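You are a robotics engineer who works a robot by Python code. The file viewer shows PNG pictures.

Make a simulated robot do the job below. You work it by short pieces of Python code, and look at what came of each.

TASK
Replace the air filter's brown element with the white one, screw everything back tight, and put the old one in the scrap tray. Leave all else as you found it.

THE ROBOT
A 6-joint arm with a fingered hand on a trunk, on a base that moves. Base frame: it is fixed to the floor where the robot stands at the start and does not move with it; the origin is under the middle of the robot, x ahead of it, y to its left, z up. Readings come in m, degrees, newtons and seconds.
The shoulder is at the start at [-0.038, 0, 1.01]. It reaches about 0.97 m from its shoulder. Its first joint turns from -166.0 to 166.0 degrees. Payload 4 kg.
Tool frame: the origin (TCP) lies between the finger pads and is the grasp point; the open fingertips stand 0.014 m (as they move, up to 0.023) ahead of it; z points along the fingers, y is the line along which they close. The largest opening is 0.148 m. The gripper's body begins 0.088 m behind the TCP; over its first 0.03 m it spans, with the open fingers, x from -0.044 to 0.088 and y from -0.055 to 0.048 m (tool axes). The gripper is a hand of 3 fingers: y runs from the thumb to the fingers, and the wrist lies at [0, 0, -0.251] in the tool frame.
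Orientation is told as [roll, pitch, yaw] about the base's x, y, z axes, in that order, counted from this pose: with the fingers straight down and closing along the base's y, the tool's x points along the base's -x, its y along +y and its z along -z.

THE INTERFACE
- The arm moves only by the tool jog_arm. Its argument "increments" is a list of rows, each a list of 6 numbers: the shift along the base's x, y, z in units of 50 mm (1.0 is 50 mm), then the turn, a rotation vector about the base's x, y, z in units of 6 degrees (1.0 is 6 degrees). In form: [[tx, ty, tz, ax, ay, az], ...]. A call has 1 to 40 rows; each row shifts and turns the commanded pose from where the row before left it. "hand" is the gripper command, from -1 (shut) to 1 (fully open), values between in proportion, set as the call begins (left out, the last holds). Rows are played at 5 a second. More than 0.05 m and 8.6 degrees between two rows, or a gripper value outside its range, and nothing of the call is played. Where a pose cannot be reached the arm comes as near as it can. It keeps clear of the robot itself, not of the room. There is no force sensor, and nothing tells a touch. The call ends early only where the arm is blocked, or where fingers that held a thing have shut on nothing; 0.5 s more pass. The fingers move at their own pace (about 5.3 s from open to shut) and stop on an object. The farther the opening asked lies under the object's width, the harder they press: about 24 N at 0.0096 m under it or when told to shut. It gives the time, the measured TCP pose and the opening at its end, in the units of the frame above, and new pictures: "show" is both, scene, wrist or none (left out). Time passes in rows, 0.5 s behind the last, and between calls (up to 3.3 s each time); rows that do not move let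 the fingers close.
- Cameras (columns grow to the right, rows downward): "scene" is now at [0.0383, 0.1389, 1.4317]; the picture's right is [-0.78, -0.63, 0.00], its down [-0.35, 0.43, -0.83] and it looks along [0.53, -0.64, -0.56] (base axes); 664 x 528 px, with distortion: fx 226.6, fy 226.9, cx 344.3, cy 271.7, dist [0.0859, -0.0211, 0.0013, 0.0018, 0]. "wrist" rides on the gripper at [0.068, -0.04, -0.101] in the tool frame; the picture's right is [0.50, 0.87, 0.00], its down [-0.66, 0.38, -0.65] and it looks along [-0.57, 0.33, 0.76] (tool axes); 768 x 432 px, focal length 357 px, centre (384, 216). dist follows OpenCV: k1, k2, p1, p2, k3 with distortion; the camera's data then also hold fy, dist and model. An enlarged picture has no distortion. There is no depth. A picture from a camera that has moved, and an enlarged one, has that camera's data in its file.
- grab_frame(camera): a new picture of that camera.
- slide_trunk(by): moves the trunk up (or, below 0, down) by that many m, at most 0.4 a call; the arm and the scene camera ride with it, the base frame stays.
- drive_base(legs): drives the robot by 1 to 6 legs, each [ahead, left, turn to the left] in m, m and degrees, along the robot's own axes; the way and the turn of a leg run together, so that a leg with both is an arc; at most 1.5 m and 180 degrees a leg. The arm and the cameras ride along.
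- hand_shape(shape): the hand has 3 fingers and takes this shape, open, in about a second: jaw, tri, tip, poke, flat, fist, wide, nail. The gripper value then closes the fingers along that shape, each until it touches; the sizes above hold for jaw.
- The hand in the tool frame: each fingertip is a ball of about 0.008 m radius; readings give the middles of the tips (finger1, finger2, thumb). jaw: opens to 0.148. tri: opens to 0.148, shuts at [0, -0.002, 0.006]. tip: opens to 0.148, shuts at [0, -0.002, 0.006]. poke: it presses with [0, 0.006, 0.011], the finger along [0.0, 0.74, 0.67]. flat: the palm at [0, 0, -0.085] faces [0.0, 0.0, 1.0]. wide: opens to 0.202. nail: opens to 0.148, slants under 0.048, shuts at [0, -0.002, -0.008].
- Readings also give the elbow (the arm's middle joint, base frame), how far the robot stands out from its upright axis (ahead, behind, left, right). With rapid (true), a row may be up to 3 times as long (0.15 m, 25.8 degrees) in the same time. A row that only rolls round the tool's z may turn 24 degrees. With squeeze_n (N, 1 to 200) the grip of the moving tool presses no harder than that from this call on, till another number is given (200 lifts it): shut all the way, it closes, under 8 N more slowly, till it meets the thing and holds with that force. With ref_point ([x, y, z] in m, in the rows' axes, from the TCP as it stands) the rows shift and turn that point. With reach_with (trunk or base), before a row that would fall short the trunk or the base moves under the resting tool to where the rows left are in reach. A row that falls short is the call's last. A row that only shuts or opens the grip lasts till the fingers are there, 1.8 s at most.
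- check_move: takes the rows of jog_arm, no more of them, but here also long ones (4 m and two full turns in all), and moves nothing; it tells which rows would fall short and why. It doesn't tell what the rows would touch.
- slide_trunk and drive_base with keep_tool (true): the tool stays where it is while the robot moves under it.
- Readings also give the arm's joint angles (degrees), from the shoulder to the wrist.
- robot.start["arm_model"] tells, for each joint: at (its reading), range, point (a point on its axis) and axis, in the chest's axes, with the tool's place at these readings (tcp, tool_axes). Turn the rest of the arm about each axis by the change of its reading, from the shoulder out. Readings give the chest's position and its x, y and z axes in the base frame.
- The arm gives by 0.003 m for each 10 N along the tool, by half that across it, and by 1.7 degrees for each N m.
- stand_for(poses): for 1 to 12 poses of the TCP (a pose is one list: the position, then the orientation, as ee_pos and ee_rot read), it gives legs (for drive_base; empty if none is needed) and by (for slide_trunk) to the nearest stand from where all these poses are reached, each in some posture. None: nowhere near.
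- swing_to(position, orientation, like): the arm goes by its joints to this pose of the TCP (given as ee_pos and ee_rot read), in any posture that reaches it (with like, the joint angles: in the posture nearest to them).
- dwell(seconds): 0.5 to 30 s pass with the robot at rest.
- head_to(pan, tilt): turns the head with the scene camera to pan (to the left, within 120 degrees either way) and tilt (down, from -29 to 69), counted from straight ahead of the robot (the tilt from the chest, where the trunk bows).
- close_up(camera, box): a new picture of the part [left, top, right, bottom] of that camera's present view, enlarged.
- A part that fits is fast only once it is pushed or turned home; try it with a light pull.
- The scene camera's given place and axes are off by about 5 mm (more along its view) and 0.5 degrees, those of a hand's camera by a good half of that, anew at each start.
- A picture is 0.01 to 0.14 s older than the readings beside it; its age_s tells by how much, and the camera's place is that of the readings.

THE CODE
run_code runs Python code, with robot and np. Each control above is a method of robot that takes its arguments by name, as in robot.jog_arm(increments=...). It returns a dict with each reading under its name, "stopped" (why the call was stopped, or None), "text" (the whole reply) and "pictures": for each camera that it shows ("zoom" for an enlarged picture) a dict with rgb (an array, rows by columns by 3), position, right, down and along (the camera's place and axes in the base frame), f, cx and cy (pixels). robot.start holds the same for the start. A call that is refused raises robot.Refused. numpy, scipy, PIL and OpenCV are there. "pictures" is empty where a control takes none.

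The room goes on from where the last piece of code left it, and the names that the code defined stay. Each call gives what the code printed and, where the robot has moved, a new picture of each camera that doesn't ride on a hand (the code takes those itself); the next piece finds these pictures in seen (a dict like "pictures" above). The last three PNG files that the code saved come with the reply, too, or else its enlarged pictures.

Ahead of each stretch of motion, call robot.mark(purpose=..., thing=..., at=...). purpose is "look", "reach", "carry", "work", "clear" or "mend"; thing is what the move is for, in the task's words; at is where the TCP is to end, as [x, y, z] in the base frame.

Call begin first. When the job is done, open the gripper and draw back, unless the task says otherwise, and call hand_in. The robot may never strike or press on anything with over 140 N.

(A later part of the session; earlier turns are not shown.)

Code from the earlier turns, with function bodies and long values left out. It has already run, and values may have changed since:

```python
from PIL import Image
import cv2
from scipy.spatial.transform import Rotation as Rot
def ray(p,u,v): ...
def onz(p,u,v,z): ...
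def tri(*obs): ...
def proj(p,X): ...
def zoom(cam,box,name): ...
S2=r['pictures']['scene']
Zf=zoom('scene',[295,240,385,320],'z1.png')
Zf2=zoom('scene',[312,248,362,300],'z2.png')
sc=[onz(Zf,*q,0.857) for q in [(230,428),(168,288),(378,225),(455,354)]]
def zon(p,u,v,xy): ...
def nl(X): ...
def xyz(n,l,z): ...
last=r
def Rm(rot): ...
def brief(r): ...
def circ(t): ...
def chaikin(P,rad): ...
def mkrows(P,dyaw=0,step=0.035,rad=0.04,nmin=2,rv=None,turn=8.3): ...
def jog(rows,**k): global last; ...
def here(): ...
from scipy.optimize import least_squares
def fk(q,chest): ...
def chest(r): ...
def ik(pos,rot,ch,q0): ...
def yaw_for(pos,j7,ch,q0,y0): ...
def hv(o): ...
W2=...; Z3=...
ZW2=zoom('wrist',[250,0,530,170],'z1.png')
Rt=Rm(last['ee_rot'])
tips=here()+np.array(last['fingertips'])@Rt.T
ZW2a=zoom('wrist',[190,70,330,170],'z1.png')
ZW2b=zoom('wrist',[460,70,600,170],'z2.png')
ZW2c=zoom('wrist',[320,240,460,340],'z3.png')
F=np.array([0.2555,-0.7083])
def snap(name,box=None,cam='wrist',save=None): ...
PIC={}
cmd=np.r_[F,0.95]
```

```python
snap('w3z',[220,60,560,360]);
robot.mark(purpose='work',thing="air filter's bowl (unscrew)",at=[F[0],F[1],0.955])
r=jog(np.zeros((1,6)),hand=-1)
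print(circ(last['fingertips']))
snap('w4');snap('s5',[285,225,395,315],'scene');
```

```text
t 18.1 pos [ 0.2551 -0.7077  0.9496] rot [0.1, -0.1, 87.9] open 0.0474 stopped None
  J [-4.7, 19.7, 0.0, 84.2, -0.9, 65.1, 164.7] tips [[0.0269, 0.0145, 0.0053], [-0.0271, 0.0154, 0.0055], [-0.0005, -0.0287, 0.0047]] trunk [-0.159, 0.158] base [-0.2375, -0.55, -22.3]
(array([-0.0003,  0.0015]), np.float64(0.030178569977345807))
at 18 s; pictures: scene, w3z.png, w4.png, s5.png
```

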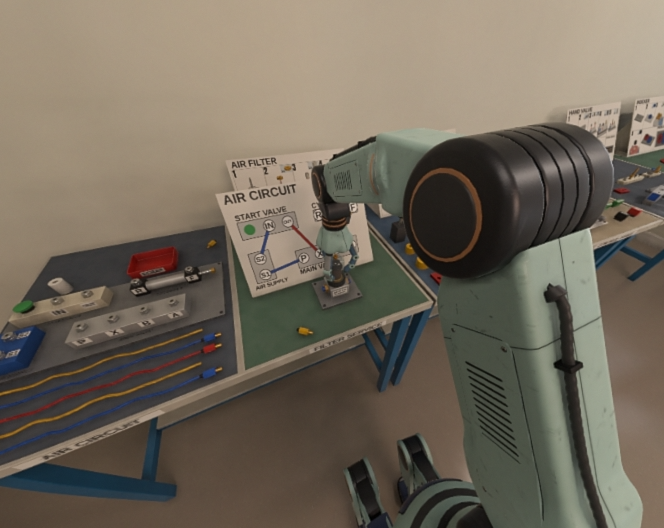

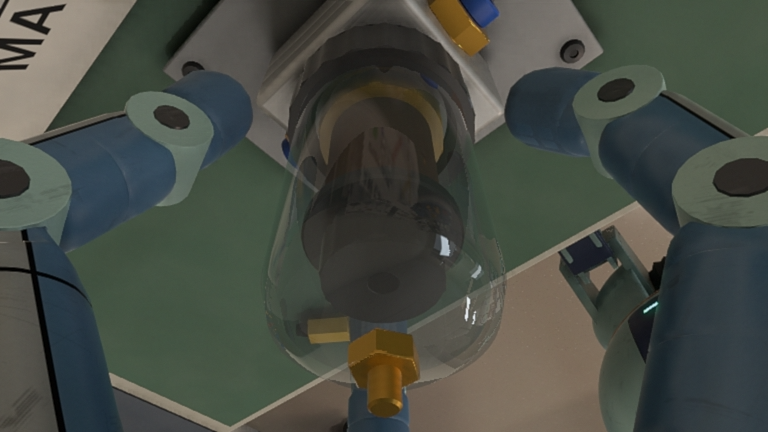

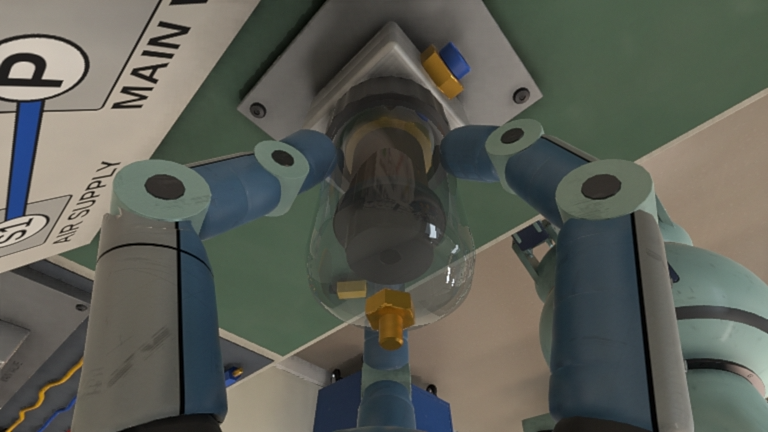

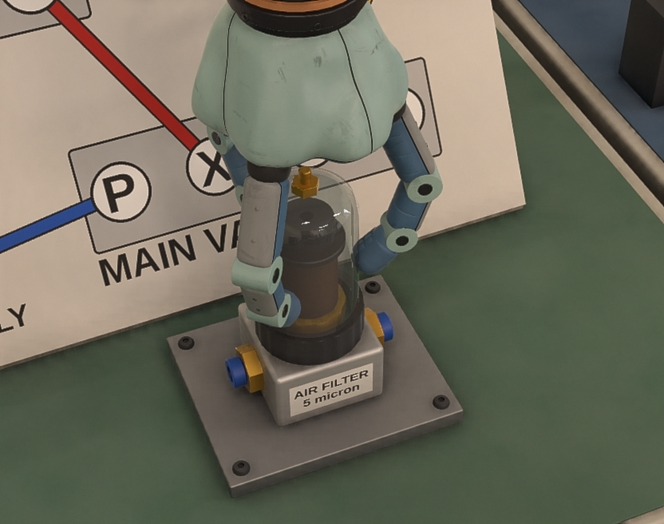

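```python
snap('b0',[300,250,480,360]);snap('sb0',[312,248,362,300],'scene')
def twist(deg,dz=0,dxy=(0,0),per=20,**k):
    global cmd
    n=int(np.ceil(abs(deg)/per));w=np.ones(n+1);w[0]=0.4;w[-1]=0.6;w/=w.sum()
    rows=np.zeros((n+1,6));rows[:,5]=deg*w/6;rows[:,2]=dz*w/0.05;rows[:,0]=dxy[0]*w/0.05;rows[:,1]=dxy[1]*w/0.05
    r=jog(rows,**k);cmd=cmd+np.r_[dxy,dz];return r
try:
    r=twist(110,dz=0.0006)
except robot.Refused as e: print('refused',e)
print(circ(last['fingertips']))
snap('w5');snap('b1',[300,250,480,360]);snap('sb1',[312,248,362,300],'scene')
def side(names,out,axis=1):
    Image.fromarray(np.concatenate([PIC[n]['rgb'] for n in names],axis)).save(out)
Image.fromarray(PIC['w5']['rgb']).save('w5.png')
side(['b0','b1'],'c1.png');side(['sb0','sb1'],'c2.png')
```

```text
t 19.9 pos [ 0.2548 -0.7073  0.9498] rot [-0.2, 0.0, -161.8] open 0.0469 stopped None
  J [-4.7, 19.6, 0.0, 84.4, -0.8, 65.0, 54.5] tips [[0.0256, 0.0138, 0.0053], [-0.0271, 0.0154, 0.0055], [-0.0005, -0.0287, 0.0047]] trunk [-0.159, 0.158] base [-0.2375, -0.55, -22.3]
(array([-0.0012,  0.001 ]), np.float64(0.029679283699931093))
at 20 s; pictures: scene, w5.png, c1.png, c2.png
```

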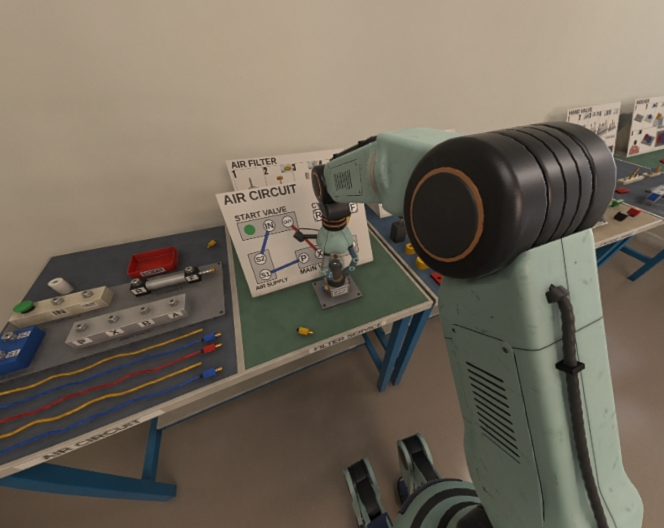

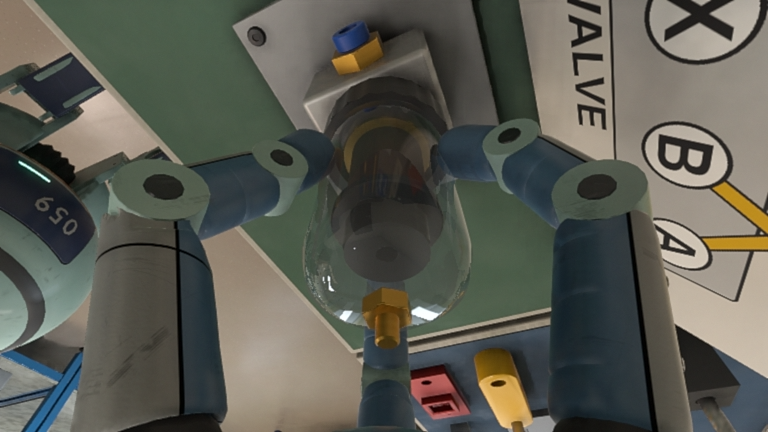

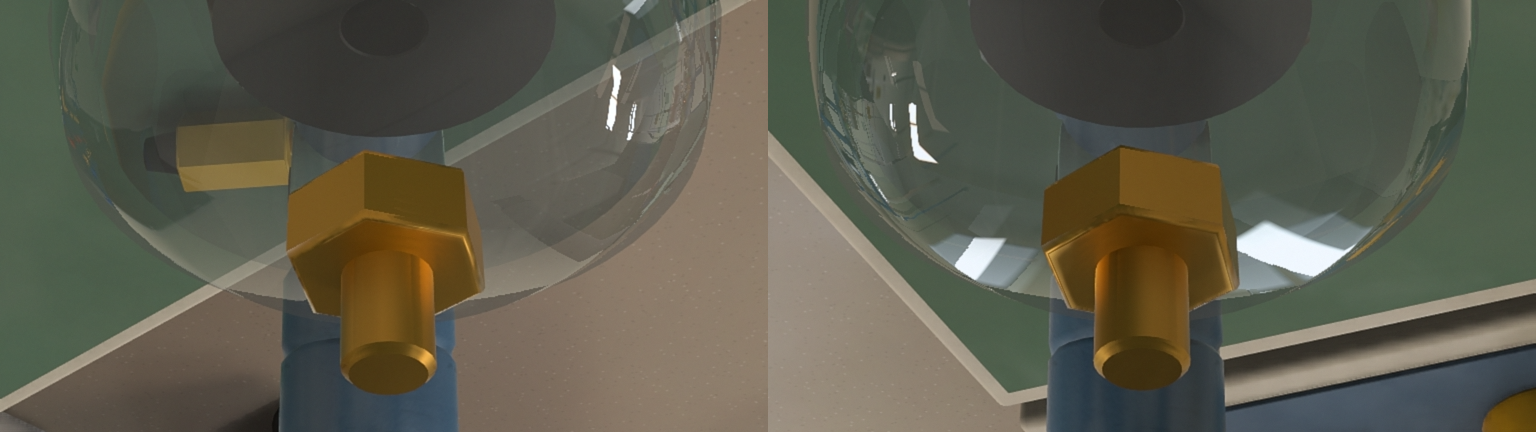

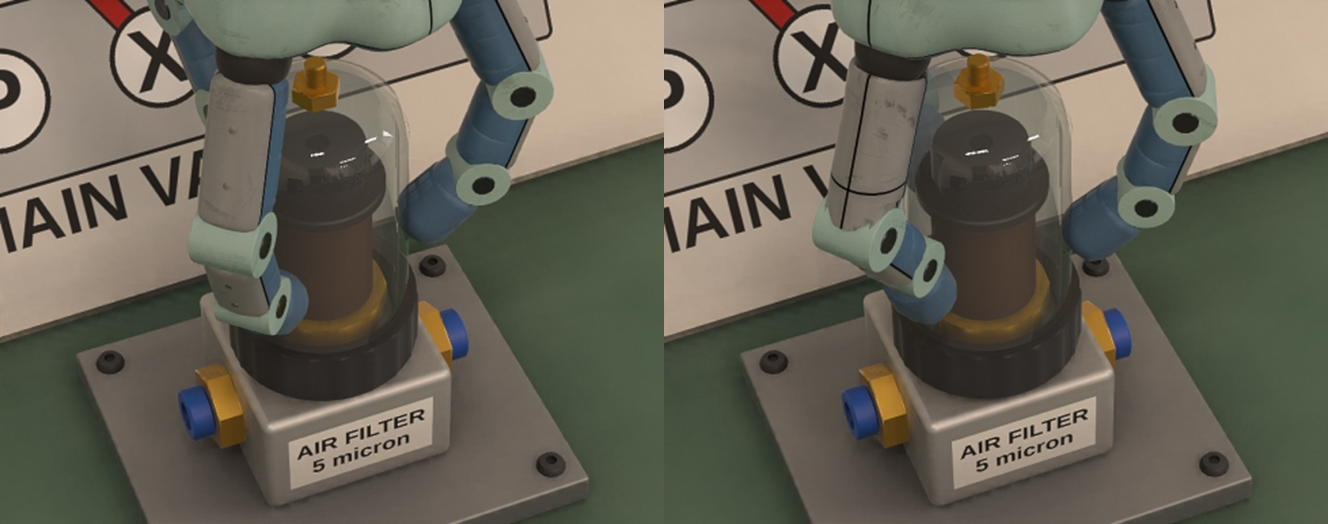

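```python
r=twist(110,dz=0.0012)
snap('w6');snap('b2',[300,250,480,360]);snap('sb2',[312,248,362,300],'scene')
r=twist(112,dz=0.0012)
snap('b3',[300,250,480,360]);snap('sb3',[312,248,362,300],'scene');snap('w7')
side(['b2','b3'],'c1.png');side(['sb2','sb3'],'c2.png')
```

```text
t 21.9 pos [ 0.2531 -0.7077  0.951 ] rot [-0.1, -0.2, -51.9] open 0.0468 stopped None
  J [-4.8, 19.4, 0.0, 84.5, -1.3, 65.1, -55.2] tips [[0.0259, 0.014, 0.0047], [-0.0259, 0.0151, 0.005], [-0.0003, -0.0298, 0.0055]] trunk [-0.159, 0.158] base [-0.2375, -0.55, -22.3]
t 23.6 pos [ 0.2542 -0.7075  0.9512] rot [0.2, 0.3, 59.8] open 0.0466 stopped None
  J [-4.9, 19.6, 0.0, 84.0, -1.3, 65.4, -166.9] tips [[0.0265, 0.0149, 0.0053], [-0.0256, 0.0159, 0.0055], [0.0005, -0.0292, 0.0045]] trunk [-0.159, 0.158] base [-0.2375, -0.55, -22.3]
at 24 s; pictures: scene, w7.png, c1.png, c2.png
```

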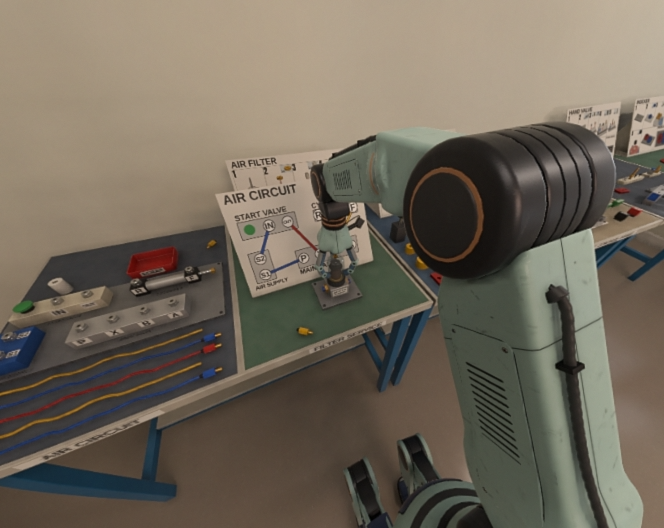

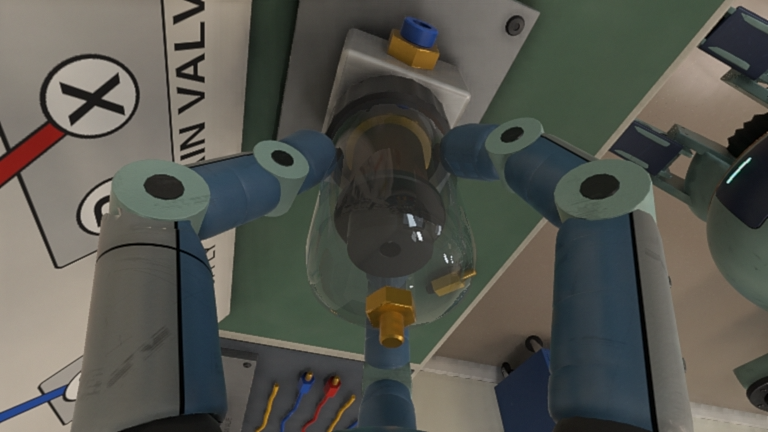

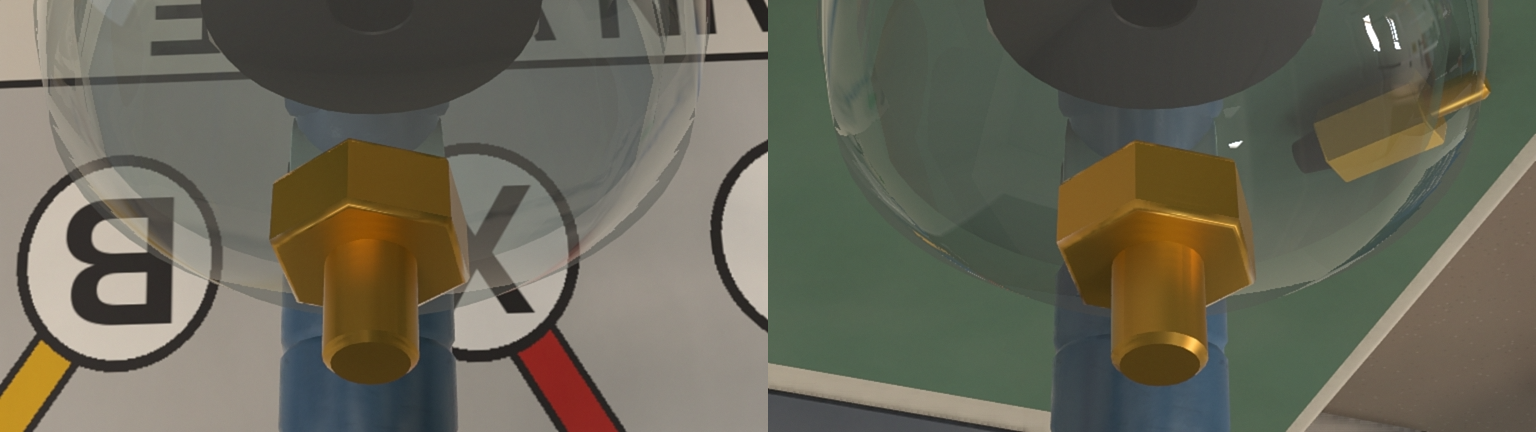

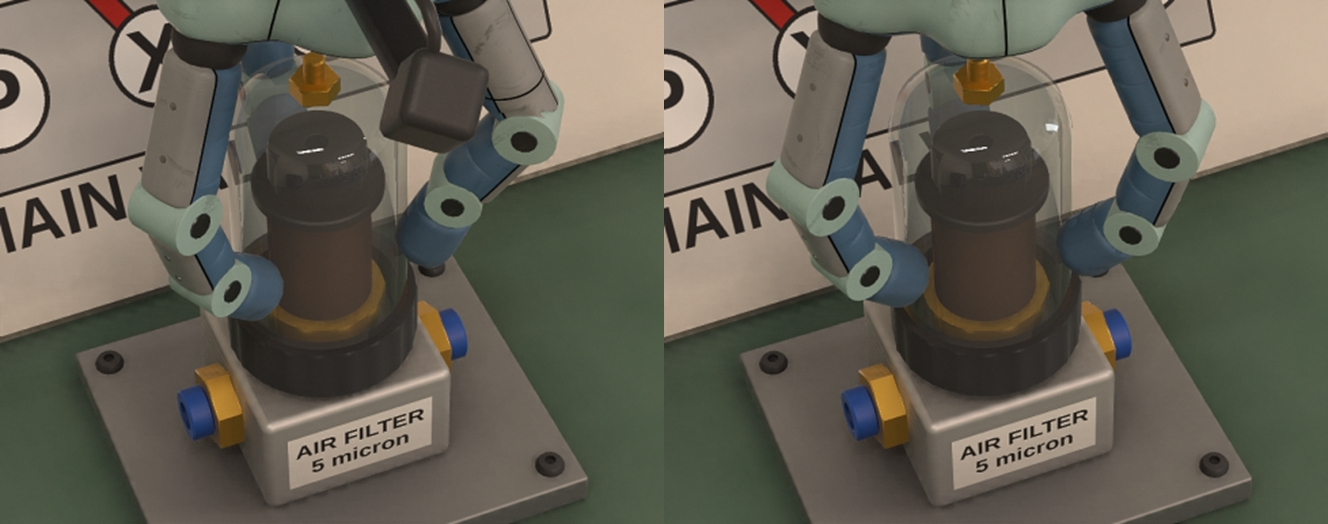

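```python
def edge_row(img,x0,x1,y0,y1):
    g=img[y0:y1,x0:x1].astype(float).mean((1,2));lo=g[:4].mean();hi=g[-4:].mean()
    return y0+np.sum((hi-g)/(hi-lo))
for n in ['sb0','sb1','sb2','sb3']:
    g=PIC[n]['rgb'][380:412,318:334].astype(float).mean((1,2));print(n,edge_row(PIC[n]['rgb'],318,334,382,408),g.round(0)[6:26])
im=np.concatenate([cv2.resize(PIC[n]['rgb'][300:430,215:435],None,fx=2,fy=2,interpolation=cv2.INTER_CUBIC) for n in ['sb0','sb1','sb2','sb3']],1)
Image.fromarray(im).save('c1.png')
```

```text
sb0 402.4172929830396 [ 40.  40.  40.  40.  40.  40.  40.  40.  39.  39.  39.  38.  38.  39.
  48.  71.  88.  92.  99. 112.]
sb1 402.13624173073487 [ 41.  41.  41.  41.  41.  41.  41.  41.  40.  40.  40.  39.  44.  54.
  64.  73.  83.  94. 107. 121.]
sb2 401.8879600748596 [ 41.  41.  41.  41.  41.  41.  41.  41.  41.  40.  41.  47.  53.  56.
  63.  72.  81.  91. 103. 117.]
sb3 401.42526455026456 [ 41.  41.  41.  41.  40.  40.  41.  40.  40.  43.  50.  53.  55.  58.
  65.  73.  80.  89. 100. 113.]
at 24 s; pictures: c1.png
```

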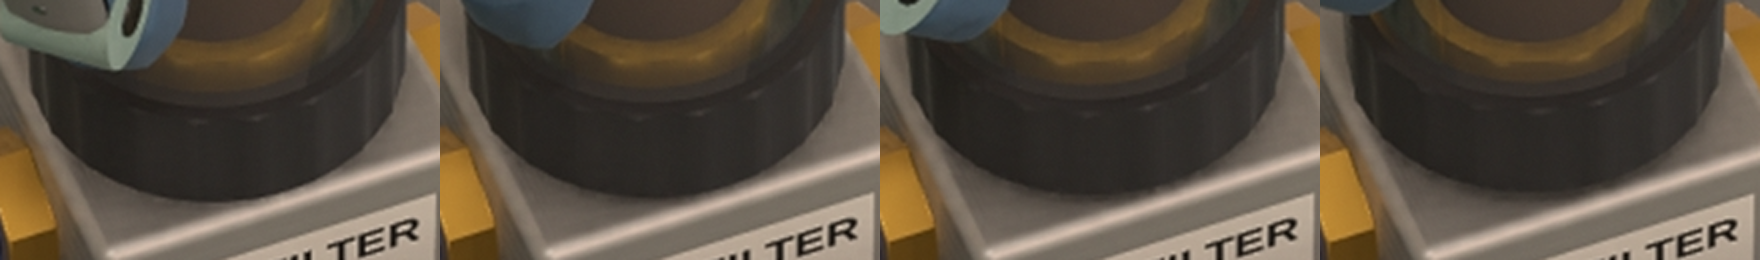

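```python
def goto(P,dyaw=0,via=(),step=0.035,rad=0.04,nmin=2,rv=None,**k):
    global cmd
    P=np.array(P,float)
    r=jog(mkrows([cmd]+list(via)+[P],dyaw=dyaw,step=step,rad=rad,nmin=nmin,rv=rv),**k)
    cmd=P if r['stopped'] is None else here()
    return r
print(cmd)
r=goto(cmd+[-0.001,0.0006,0.0025])
snap('sb4',[312,248,362,300],'scene')
g=PIC['sb4']['rgb'][380:412,318:334].astype(float).mean((1,2));print(g.round(0)[6:26])
```

```text
[ 0.2555 -0.7083  0.953 ]
t 24.1 pos [ 0.254  -0.7075  0.9516] rot [0.2, 0.2, 59.7] open 0.0466 stopped None
  J [-4.8, 19.5, 0.0, 84.1, -1.2, 65.4, -166.8] tips [[0.0265, 0.0149, 0.0053], [-0.0256, 0.0159, 0.0055], [0.0005, -0.0292, 0.0045]] trunk [-0.159, 0.158] base [-0.2374, -0.55, -22.3]
[ 41.  40.  40.  40.  40.  40.  41.  41.  40.  42.  49.  53.  54.  57.
  64.  71.  78.  87.  97. 108.]
at 24 s; pictures: scene, sb4.png
```

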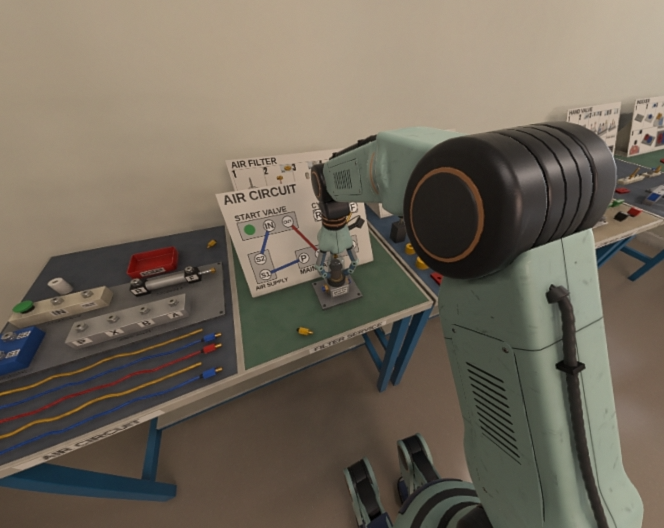

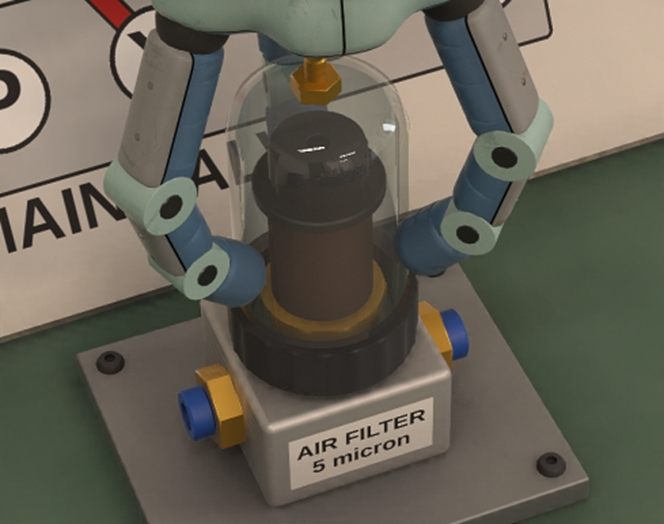

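```python
def twist_rows(deg,dz=0,dxy=(0,0),per=20):
    n=int(np.ceil(abs(deg)/per));w=np.ones(n+1);w[0]=0.4;w[-1]=0.6;w/=w.sum()
    rows=np.zeros((n+1,6));rows[:,5]=deg*w/6;rows[:,2]=dz*w/0.05;rows[:,0]=dxy[0]*w/0.05;rows[:,1]=dxy[1]*w/0.05
    return rows
r=jog(np.zeros((1,6)),hand=hv(0.062))
r=jog(twist_rows(-333,per=23.5))
snap('w8')
```

```text
t 25.1 pos [ 0.2549 -0.7082  0.9553] rot [0.0, 0.3, 59.6] open 0.0627 stopped None
  J [-4.8, 19.2, 0.0, 84.0, -1.2, 65.8, -166.7] tips [[0.0342, 0.0187, 0.0054], [-0.033, 0.0199, 0.0059], [0.0006, -0.0386, 0.0053]] trunk [-0.159, 0.158] base [-0.2375, -0.55, -22.3]
t 28.9 pos [ 0.2547 -0.7082  0.955 ] rot [0.0, -0.1, 86.6] open 0.0613 stopped None
  J [-4.8, 19.2, 0.0, 84.1, -1.1, 65.7, 166.2] tips [[0.0342, 0.0187, 0.0054], [-0.0342, 0.02, 0.0061], [-0.0004, -0.039, 0.0056]] trunk [-0.159, 0.158] base [-0.2375, -0.55, -22.3]
at 29 s; pictures: scene, w8.png
```

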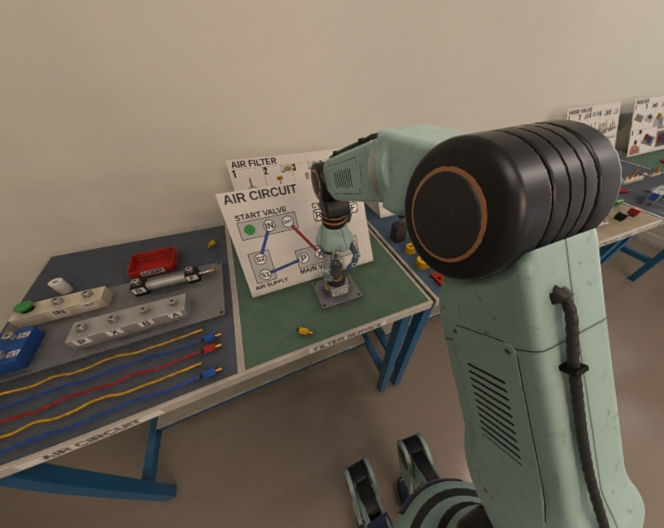

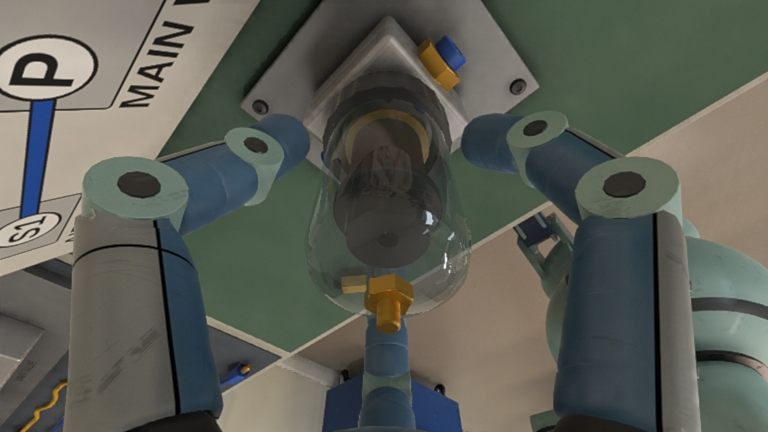

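```python
def ringedge(n):
    g=PIC[n]['rgb'][370:412,318:334].astype(float).mean((1,2));b=g[:8].mean();i=np.argmax(g>b+6);return 370+i-1+(b+6-g[i-1])/(g[i]-g[i-1])
r=jog(np.zeros((1,6)),hand=-1)
r=twist(200,dz=0.0011+0.002,per=22);print(cmd)
snap('sb5',[312,248,362,300],'scene');snap('w9')
print([round(ringedge('sb%d'%i),2) for i in range(6)])
```

```text
t 30.0 pos [ 0.2552 -0.7069  0.9549] rot [0.0, 0.1, 86.6] open 0.0441 stopped None
  J [-4.8, 19.3, 0.0, 84.1, -1.1, 65.6, 166.1] tips [[0.0275, 0.0164, 0.0071], [-0.026, 0.0154, 0.006], [0.0001, -0.0287, 0.0049]] trunk [-0.159, 0.158] base [-0.2375, -0.55, -22.3]
t 32.7 pos [ 0.253  -0.7082  0.9562] rot [-0.2, 0.0, -72.9] open 0.0445 stopped None
  J [-4.7, 19.1, 0.0, 84.1, -1.2, 65.8, -34.3] tips [[0.0269, 0.0153, 0.0055], [-0.026, 0.0154, 0.006], [0.0001, -0.0287, 0.0049]] trunk [-0.159, 0.158] base [-0.2374, -0.55, -22.3]
[ 0.2545 -0.7077  0.9586]
[np.float64(399.78), np.float64(398.31), np.float64(396.96), np.float64(395.55), np.float64(395.67), np.float64(392.81)]
at 33 s; pictures: scene, sb5.png, w9.png
```

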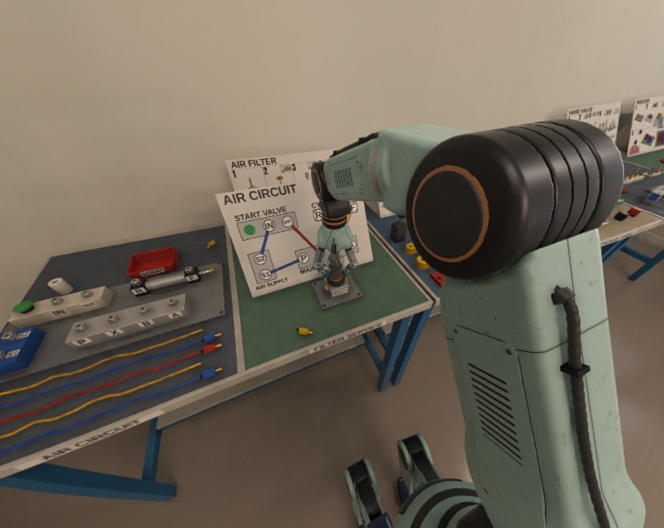

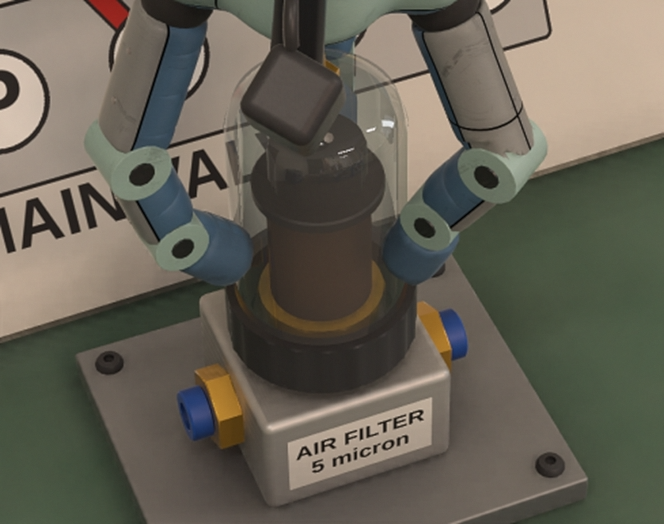

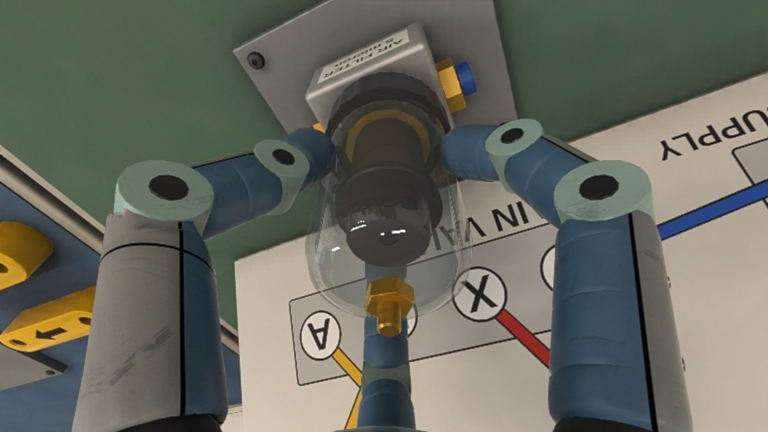

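```python
r=twist(133,dz=0.0008,per=22);print(cmd)
snap('sb6',[312,248,362,300],'scene');snap('w10')
print([round(ringedge('sb%d'%i),2) for i in range(7)])
```

```text
t 34.6 pos [ 0.2539 -0.7081  0.9577] rot [0.1, 0.3, 60.0] open 0.0445 stopped None
  J [-4.8, 19.2, 0.0, 83.8, -1.2, 66.1, -167.1] tips [[0.0269, 0.0153, 0.0055], [-0.026, 0.0154, 0.006], [0.0001, -0.0287, 0.0049]] trunk [-0.159, 0.158] base [-0.2374, -0.55, -22.3]
[ 0.2545 -0.7077  0.9594]
[np.float64(399.78), np.float64(398.31), np.float64(396.96), np.float64(395.55), np.float64(395.67), np.float64(392.81), np.float64(390.54)]
at 35 s; pictures: scene, sb6.png, w10.png
```

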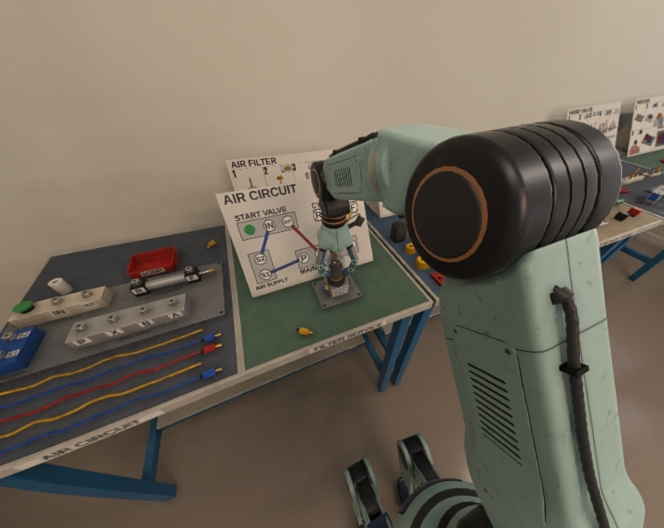

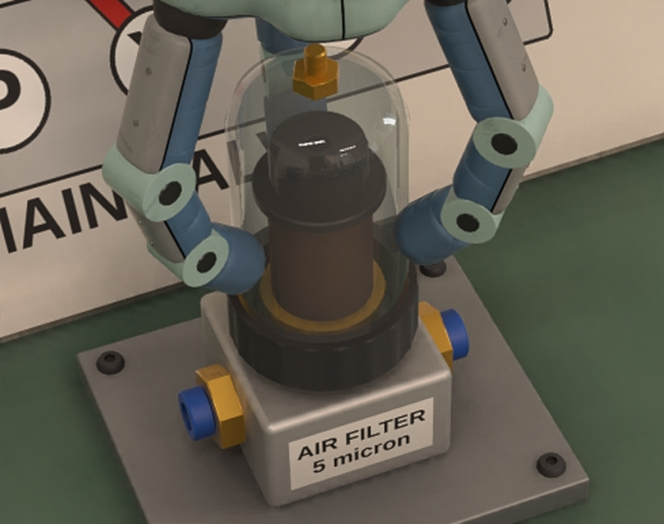

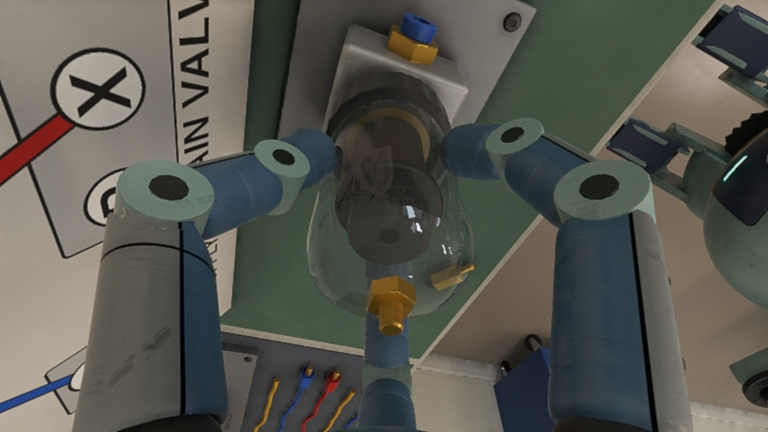

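```python
r=goto(cmd+[0,0,0.003],nmin=3);print(cmd)
snap('sb7',[312,248,362,300],'scene')
print([round(ringedge('sb%d'%i),2) for i in range(8)])
```

```text
t 35.3 pos [ 0.2539 -0.7081  0.9581] rot [0.1, 0.2, 59.6] open 0.0444 stopped None
  J [-4.8, 19.1, 0.0, 83.8, -1.2, 66.2, -166.9] tips [[0.0269, 0.0153, 0.0055], [-0.026, 0.0154, 0.006], [0.0001, -0.0287, 0.0049]] trunk [-0.159, 0.158] base [-0.2375, -0.55, -22.3]
[ 0.2545 -0.7077  0.9624]
[np.float64(399.78), np.float64(398.31), np.float64(396.96), np.float64(395.55), np.float64(395.67), np.float64(392.81), np.float64(390.54), np.float64(390.92)]
at 35 s; pictures: scene, sb7.png
```

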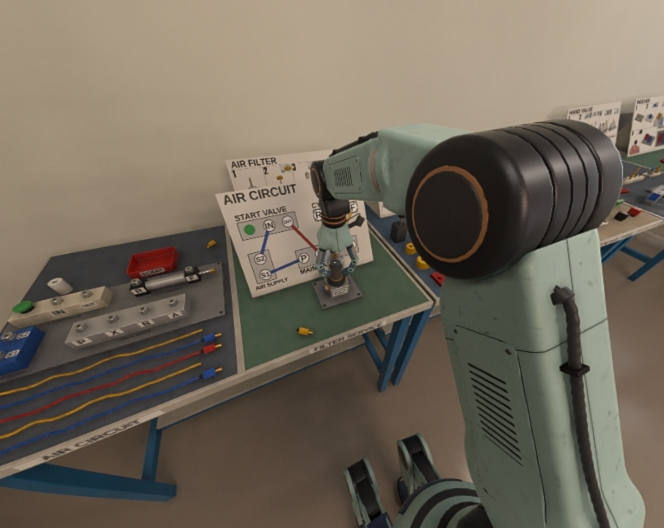

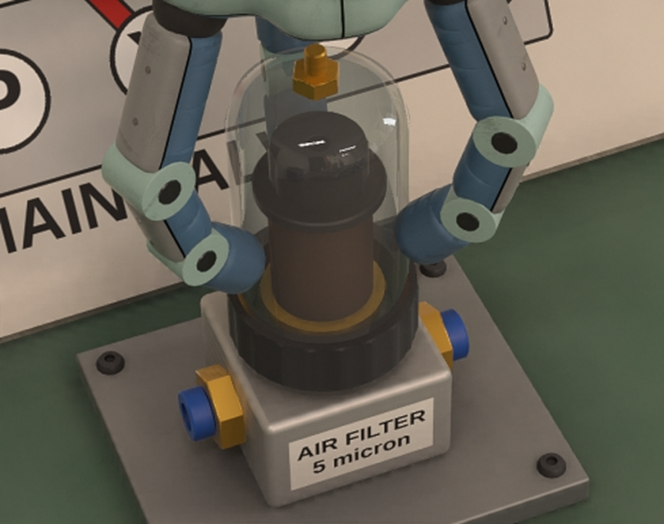

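```python
r=jog(np.zeros((1,6)),hand=hv(0.062))
r=twist(-333,dz=-0.008,per=23.5)
r=jog(np.zeros((1,6)),hand=-1)
snap('w11');zb0=here()[2];print(cmd)
r=twist(110,dz=0.0006+0.003,per=22);print(cmd)
snap('sb8',[312,248,362,300],'scene');snap('w12')
print([round(ringedge('sb%d'%i),2) for i in range(9)])
```

```text
t 36.5 pos [ 0.255  -0.7074  0.9625] rot [0.0, 0.1, 59.7] open 0.0625 stopped None
  J [-4.9, 18.8, 0.0, 83.4, -1.2, 66.7, -166.9] tips [[0.0344, 0.0204, 0.0066], [-0.0333, 0.0202, 0.0062], [-0.0003, -0.0393, 0.0067]] trunk [-0.159, 0.158] base [-0.2375, -0.55, -22.3]
t 40.2 pos [ 0.2542 -0.7078  0.9543] rot [0.0, 0.0, 86.8] open 0.062 stopped None
  J [-4.8, 19.2, 0.0, 84.1, -1.0, 65.7, 165.9] tips [[0.0344, 0.0204, 0.0066], [-0.0333, 0.0202, 0.0062], [-0.0003, -0.0393, 0.0067]] trunk [-0.159, 0.158] base [-0.2375, -0.55, -22.3]
t 41.5 pos [ 0.2543 -0.7081  0.9538] rot [0.1, 0.0, 87.0] open 0.0453 stopped None
  J [-4.7, 19.3, 0.0, 84.2, -1.0, 65.6, 165.7] tips [[0.0266, 0.015, 0.0058], [-0.0254, 0.0144, 0.0051], [0.0001, -0.0301, 0.0047]] trunk [-0.159, 0.158] base [-0.2375, -0.55, -22.3]
[ 0.2545 -0.7077  0.9544]
t 43.1 pos [ 0.2541 -0.7086  0.957 ] rot [0.2, 0.1, -163.0] open 0.0457 stopped None
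  J [-4.9, 19.0, 0.0, 84.0, -1.2, 65.7, 55.9] tips [[0.027, 0.0148, 0.006], [-0.025, 0.0144, 0.0053], [0.0001, -0.0301, 0.0047]] trunk [-0.159, 0.158] base [-0.2375, -0.55, -22.3]
[ 0.2545 -0.7077  0.958 ]
[np.float64(399.78), np.float64(398.31), np.float64(396.96), np.float64(395.55), np.float64(395.67), np.float64(392.81), np.float64(390.54), np.float64(390.92), np.float64(377.23)]
at 43 s; pictures: scene, w11.png, sb8.png, w12.png
```

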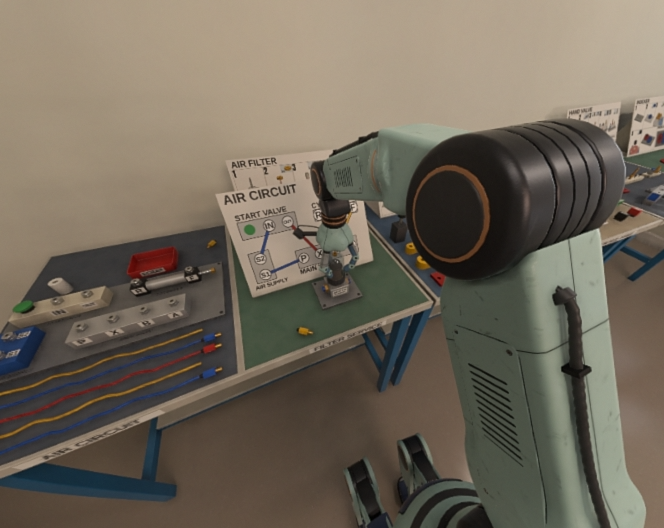

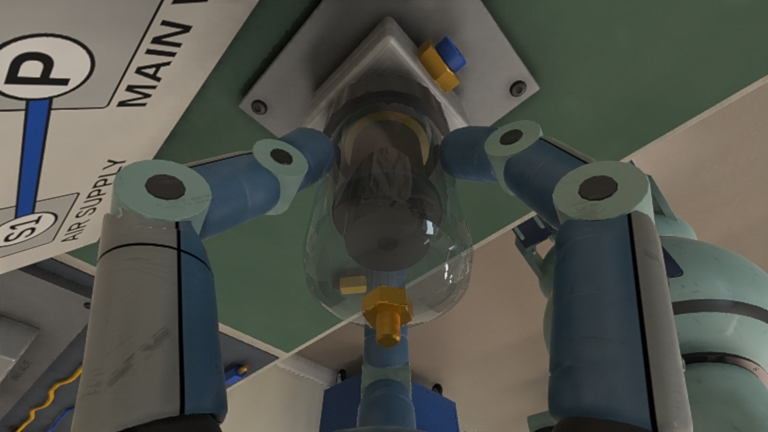

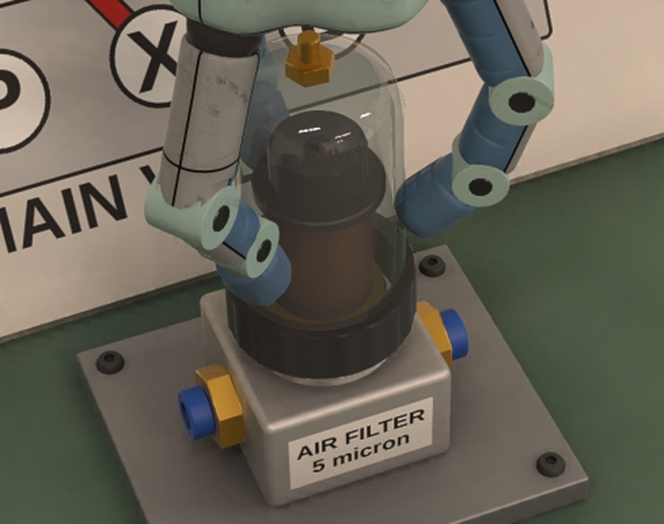

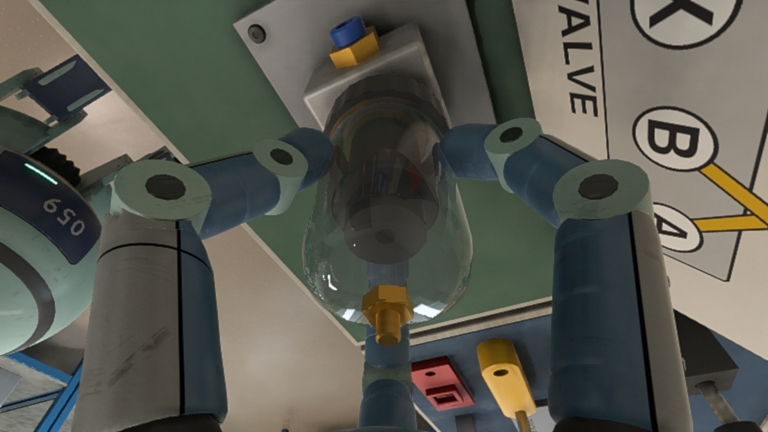

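```python
def blob(p,uv,rad):
    g=p['rgb'].astype(float).mean(2);H,W=g.shape;u,v=uv
    for it in range(6):
        if u<rad or v<rad or u>W-rad-1 or v>H-rad-1: return None
        yy,xx=np.mgrid[0:H,0:W];d=np.hypot(xx-u,yy-v);m=d<rad*1.25;bg=np.median(g[(d>rad*1.15)&(d<rad*1.5)])
        lo=np.percentile(g[m],12);wt=np.clip((bg-g)/(bg-lo)*2.5-0.75,0,1)*m
        if wt.sum()<10:return None
        u=(wt*xx).sum()/wt.sum();v=(wt*yy).sum()/wt.sum()
    return np.array([u,v]),np.sqrt(wt.sum()/np.pi)
scr0=np.array(sc)+[-0.0063,0.004,0.008]
tiles=[];OBS=[]
for n in ['ZW2','w3','w4','w5','w6','w7','w8','w9','w10','w11','w12']:
    p=PIC[n]
    for k,X in enumerate(scr0):
        uv=proj(p,X)[0];rad=0.0045*p['f']/((X-p['position'])@p['along'])*1.15
        b=blob(p,uv+[1,2],rad)
        if b is None: continue
        u,v=b[0];t=cv2.getRectSubPix(p['rgb'],(int(rad*4),int(rad*4)),(float(u),float(v)));t=cv2.resize(t,(120,120),interpolation=cv2.INTER_CUBIC).copy()
        cv2.circle(t,(60,60),2,(255,0,0),-1);cv2.putText(t,f'{len(OBS)}:{n}/{k}',(2,12),0,0.45,(255,255,0));tiles.append(t);OBS.append((n,k,u,v))
while len(tiles)%8:tiles.append(np.zeros((120,120,3),np.uint8))
Image.fromarray(np.concatenate([np.concatenate(tiles[i:i+8],1) for i in range(0,len(tiles),8)],0)).save('c1.png')
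Image.fromarray(PIC['w6']['rgb']).save('w6.png')
```

```text
at 43 s; pictures: c1.png, w6.png
```

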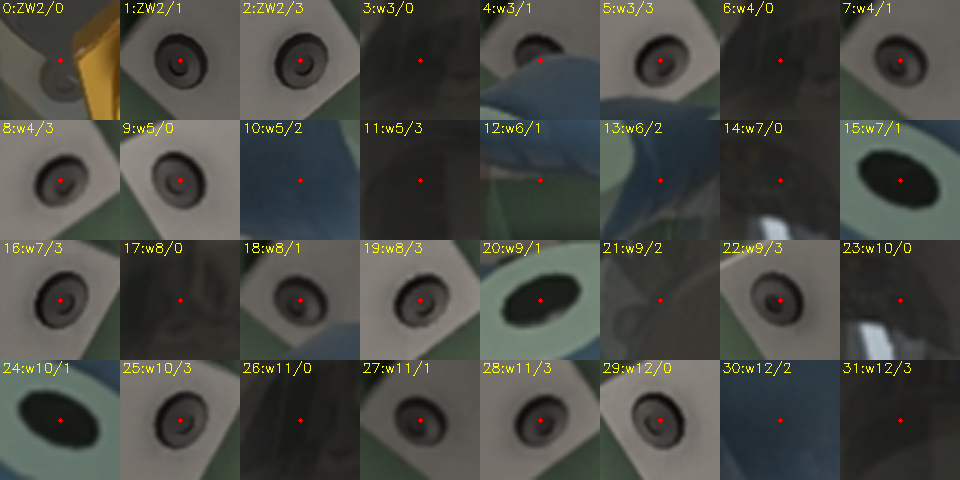

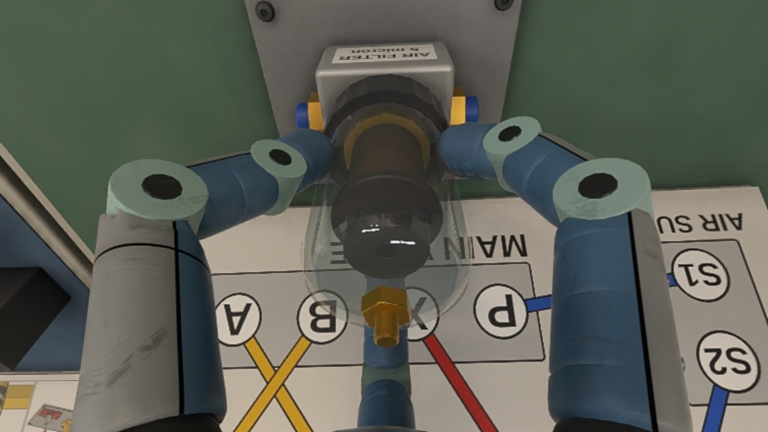

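```python
good=[1,2,5,7,8,9,16,18,19,22,25,27,28,29]
PIC['Zf']=Zf;PIC['Zf2']=Zf2;Zf['cam']='scene';Zf2['cam']='scene';PIC['S2']=S2;S2['cam']='scene'
O=[(OBS[i][0],'s%d'%OBS[i][1],OBS[i][2],OBS[i][3],0.5 if OBS[i][0]!='ZW2' else 1.0) for i in good]
O+=[('w6','s3',265.3,11,0.7),('w6','s0',504.5,0.5,1.2),('ZW2','s0',348.5,344,1.5)]
for k,q in enumerate([(230,428),(168,288),(378,225),(455,354)]):
    b=blob(Zf,q,11);O.append(('Zf','s%d'%k,*b[0],0.7))
O+=[('ZW2','tip',388,359,1.5),('Zf2','tip',315,63,1.2),('b0','tip',388,371,2),('ZW2','knob',386,290,2),('Zf2','knob',316,140,2),('b0','knob',384,25,2),('b1','knob',1142-768,16,2.5),('b2','knob',370,3,3),('b3','knob',1153-768,-2,3)]
# placard letters' circles
O+=[('Zf','X',200,89,1.5),('Zf','B',307.5,59,1.5),('Zf','P',95,119,1.5),('w5','B',686,154,1.5),('w6','B',322,316,1.2),('w6','P',501.5,310,1.2),('w7','X',89.5,98,1.5),('w9','X',480,294,1.2),('w10','X',98,89.5,1.5)]
grp=dict(b0='w4',b1='w5',b2='w6',b3='w7')
gs=sorted({grp.get(o[0],o[0]) for o in O if PIC[o[0]]['cam']=='wrist'})
def corr(p,c,extra=None):
    R=np.array([p['right'],p['down'],p['along']]).T;U,_,V=np.linalg.svd(R);R=U@V
    pos=p['position']+R@c[:3];R=R@Rot.from_rotvec(c[3:6]).as_matrix()
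    if extra is not None:
        E=Rot.from_rotvec(extra[3:]).as_matrix();pos=p['ee_pos']+extra[:3]+E@(pos-p['ee_pos']);R=E@R
    q=dict(p);q.update(position=pos,right=R[:,0],down=R[:,1],along=R[:,2]);return q
def points(x):
    cx,cy,yaw,a,b,zs,zt,zk=x[:8];R=np.array([[np.cos(yaw),-np.sin(yaw)],[np.sin(yaw),np.cos(yaw)]])
    P={'s%d'%k:np.r_[np.array([cx,cy])+R@np.array([sa*a,sb*b]),zs] for k,(sa,sb) in enumerate([(-1,1),(1,1),(1,-1),(-1,-1)])}
    P['tip']=np.array([cx,cy,zt]);P['knob']=np.array([cx,cy,zk]);P['X']=x[8:11];P['B']=x[11:14];P['P']=x[14:17];return P
def res(x,show=False):
    P=points(x);cw=x[17:23];cs=x[23:29];ex=x[29:].reshape(-1,6);out=[]
    for n,k,u,v,s in O:
        p=PIC[n];q=corr(p,cw,ex[gs.index(grp.get(n,n))]) if p['cam']=='wrist' else corr(p,cs)
        e=proj(q,P[k])[0]-[u+.5,v+.5];out+=list(e/s)
        if show:print(n,k,e.round(1),end='; ')
    out+=list(cw[:3]/0.003)+list(cw[3:]/0.006)+list(cs[:3]/0.006)+list(cs[3:]/0.01)
    out+=list((ex[:,:3]/0.0004).ravel())+list((ex[:,3:]/0.002).ravel());return np.array(out)
x0=np.r_[0.254,-0.7077,np.radians(-19.7),0.046,0.056,0.865,1.01,0.98,0.38,-0.69,0.91,0.36,-0.74,0.91,0.39,-0.64,0.91,np.zeros(12+6*len(gs))]
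sol=least_squares(res,x0,x_scale=0.001,loss='soft_l1');x=sol.x;res(x,True)
sd=np.sqrt(np.diag(np.linalg.inv(sol.jac.T@sol.jac)))
print();print(x[:8],sd[:8],np.degrees(x[2]));print('cw',x[17:23],sd[17:23]);print('cs',x[23:29],sd[23:29]);print(x[8:17])
CW=x[17:23].copy();CS=x[23:29].copy();XB=x.copy()
```

```text
ZW2 s1 [-0.1 -0.1]; ZW2 s3 [0.2 0.4]; w3 s3 [-0. -0.]; w4 s1 [-0.1  0.1]; w4 s3 [0.1 0.1]; w5 s0 [0. 0.]; w7 s3 [-0.2  0.1]; w8 s1 [ 0.8 -0. ]; w8 s3 [-0.  -0.2]; w9 s3 [-0.1 -0. ]; w10 s3 [0.3 0.3]; w11 s1 [-0.8  0.1]; w11 s3 [ 0.3 -0.1]; w12 s0 [-0. -0.]; w6 s3 [-0.1 -0.2]; w6 s0 [-1.  -1.5]; ZW2 s0 [ 1.6 -2.8]; Zf s0 [ 0.1 -0.3]; Zf s1 [-0.   0.2]; Zf s2 [1.1 1.3]; Zf s3 [-0.4 -0.3]; ZW2 tip [-1.5 -0.2]; Zf2 tip [-0.3 -0.3]; b0 tip [ 0.3 -0.1]; ZW2 knob [-2.1  2.3]; Zf2 knob [1.1 2.5]; b0 knob [-1.1 -0.5]; b1 knob [1.6 0.4]; b2 knob [1.3 1.4]; b3 knob [ 0.2 -0.4]; Zf X [-1.3 -1.7]; Zf B [-0.8 -0.7]; Zf P [ 0. -0.]; w5 B [-0.5 -0.4]; w6 B [-0.8 -0. ]; w6 P [ 0. -0.]; w7 X [ 2.2 -1.1]; w9 X [-0.2  0. ]; w10 X [-0.5  0.4]; 
[ 0.2543 -0.7066 -0.3371  0.0467  0.0565  0.8599  1.0056  0.9761] [0.0002 0.0002 0.0055 0.0003 0.0004 0.0036 0.0031 0.0032] -19.313274635497958
cw [-0.0004 -0.001  -0.0013  0.0064 -0.0022  0.0003] [0.0005 0.0021 0.0023 0.0036 0.0036 0.004 ]
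cs [-0.0007 -0.0005  0.0018 -0.0052  0.0009 -0.0071] [0.0029 0.0032 0.0042 0.004  0.0042 0.0042]
[ 0.3684 -0.7337  0.9202  0.351  -0.7908  0.9185  0.3825 -0.6801  0.9214]
at 43 s; pictures: none, as the robot has not moved
```

```python
F=XB[:2].copy()
def cs_(p):return corr(p,CS)
def cw_(p):return corr(p,CW)
Z=cs_(Zf2)
def cyl_front(p,u,v,xy,rad):
    o,d=ray(p,u,v);a=d[:2]@d[:2];b=2*(o[:2]-xy)@d[:2];c=(o[:2]-xy)@(o[:2]-xy)-rad**2
    return o+d*(-b-np.sqrt(b*b-4*a*c))/(2*a)
def side_r(p,u,v,xy):
    X,t=zon(p,u,v,xy);return round(float(np.linalg.norm(X[:2]-xy)),4),round(float(X[2]),4)
print('ring r',side_r(Z,228,303,F),side_r(Z,418,303,F))
print('bowl r',side_r(Z,228,200,F),side_r(Z,410,200,F))
print('knob r',side_r(Z,268,145,F),side_r(Z,365,145,F))
print('flange r',side_r(Z,252,182,F),side_r(Z,386,182,F))
print('elem r',side_r(Z,269,260,F),side_r(Z,372,260,F))
print('ring bottom',cyl_front(Z,326,400.3,F,0.0287))
print('elem bottom',cyl_front(Z,322,321,F,0.0152))
print('flange bottom',cyl_front(Z,320,231,F,0.019),'top',cyl_front(Z,320,220,F,0.019))
print('knob bottom',cyl_front(Z,320,205,F,0.014),'top',cyl_front(Z,320,171,F,0.014))
Z=cs_(Zf);c=onz(Z,481,366,0.8585);print(c,zon(Z,478,378,c))
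c=onz(Z,219,452,0.8585);print(c,zon(Z,222,463,c))
Image.fromarray(cv2.resize(Zf['rgb'][340:480,200:500],None,fx=4,fy=4,interpolation=cv2.INTER_CUBIC)).save('c1.png')
print('spare',tri((cw_(PIC['W2']),361,211),(cw_(PIC['w7']),451,283),(cs_(S2),303.5,330.5)))
print('mat corner',tri((cw_(PIC['W2']),301,281),(cs_(S2),245,370),(cw_(PIC['w3']),283,356)))
```

```text
ring r (0.0282, 0.9135) (0.0288, 0.911)
bowl r (0.0261, 0.9562) (0.0261, 0.9541)
knob r (0.0139, 0.9762) (0.0133, 0.9752)
flange r (0.019, 0.9624) (0.0192, 0.9609)
elem r (0.0153, 0.9302) (0.015, 0.9289)
ring bottom [ 0.232  -0.6886  0.899 ]
elem bottom [ 0.2427 -0.6968  0.9189]
flange bottom [ 0.2397 -0.6945  0.9602] top [ 0.2396 -0.6946  0.9645]
knob bottom [ 0.2434 -0.6978  0.9654] top [ 0.2432 -0.6981  0.9785]
[ 0.179  -0.75    0.8585] (array([ 0.1797, -0.7495,  0.8492]), np.float64(0.7209186266477489))
[ 0.2233 -0.6268  0.8585] (array([ 0.2228, -0.6274,  0.8498]), np.float64(0.690754266001355))
spare (array([ 0.201 , -0.5452,  0.8592]), [0.0012, 0.0017, 0.0019])
mat corner (array([ 0.2166, -0.3845,  0.847 ]), [0.0007, 0.0008, 0.0008])
at 43 s; pictures: c1.png
```

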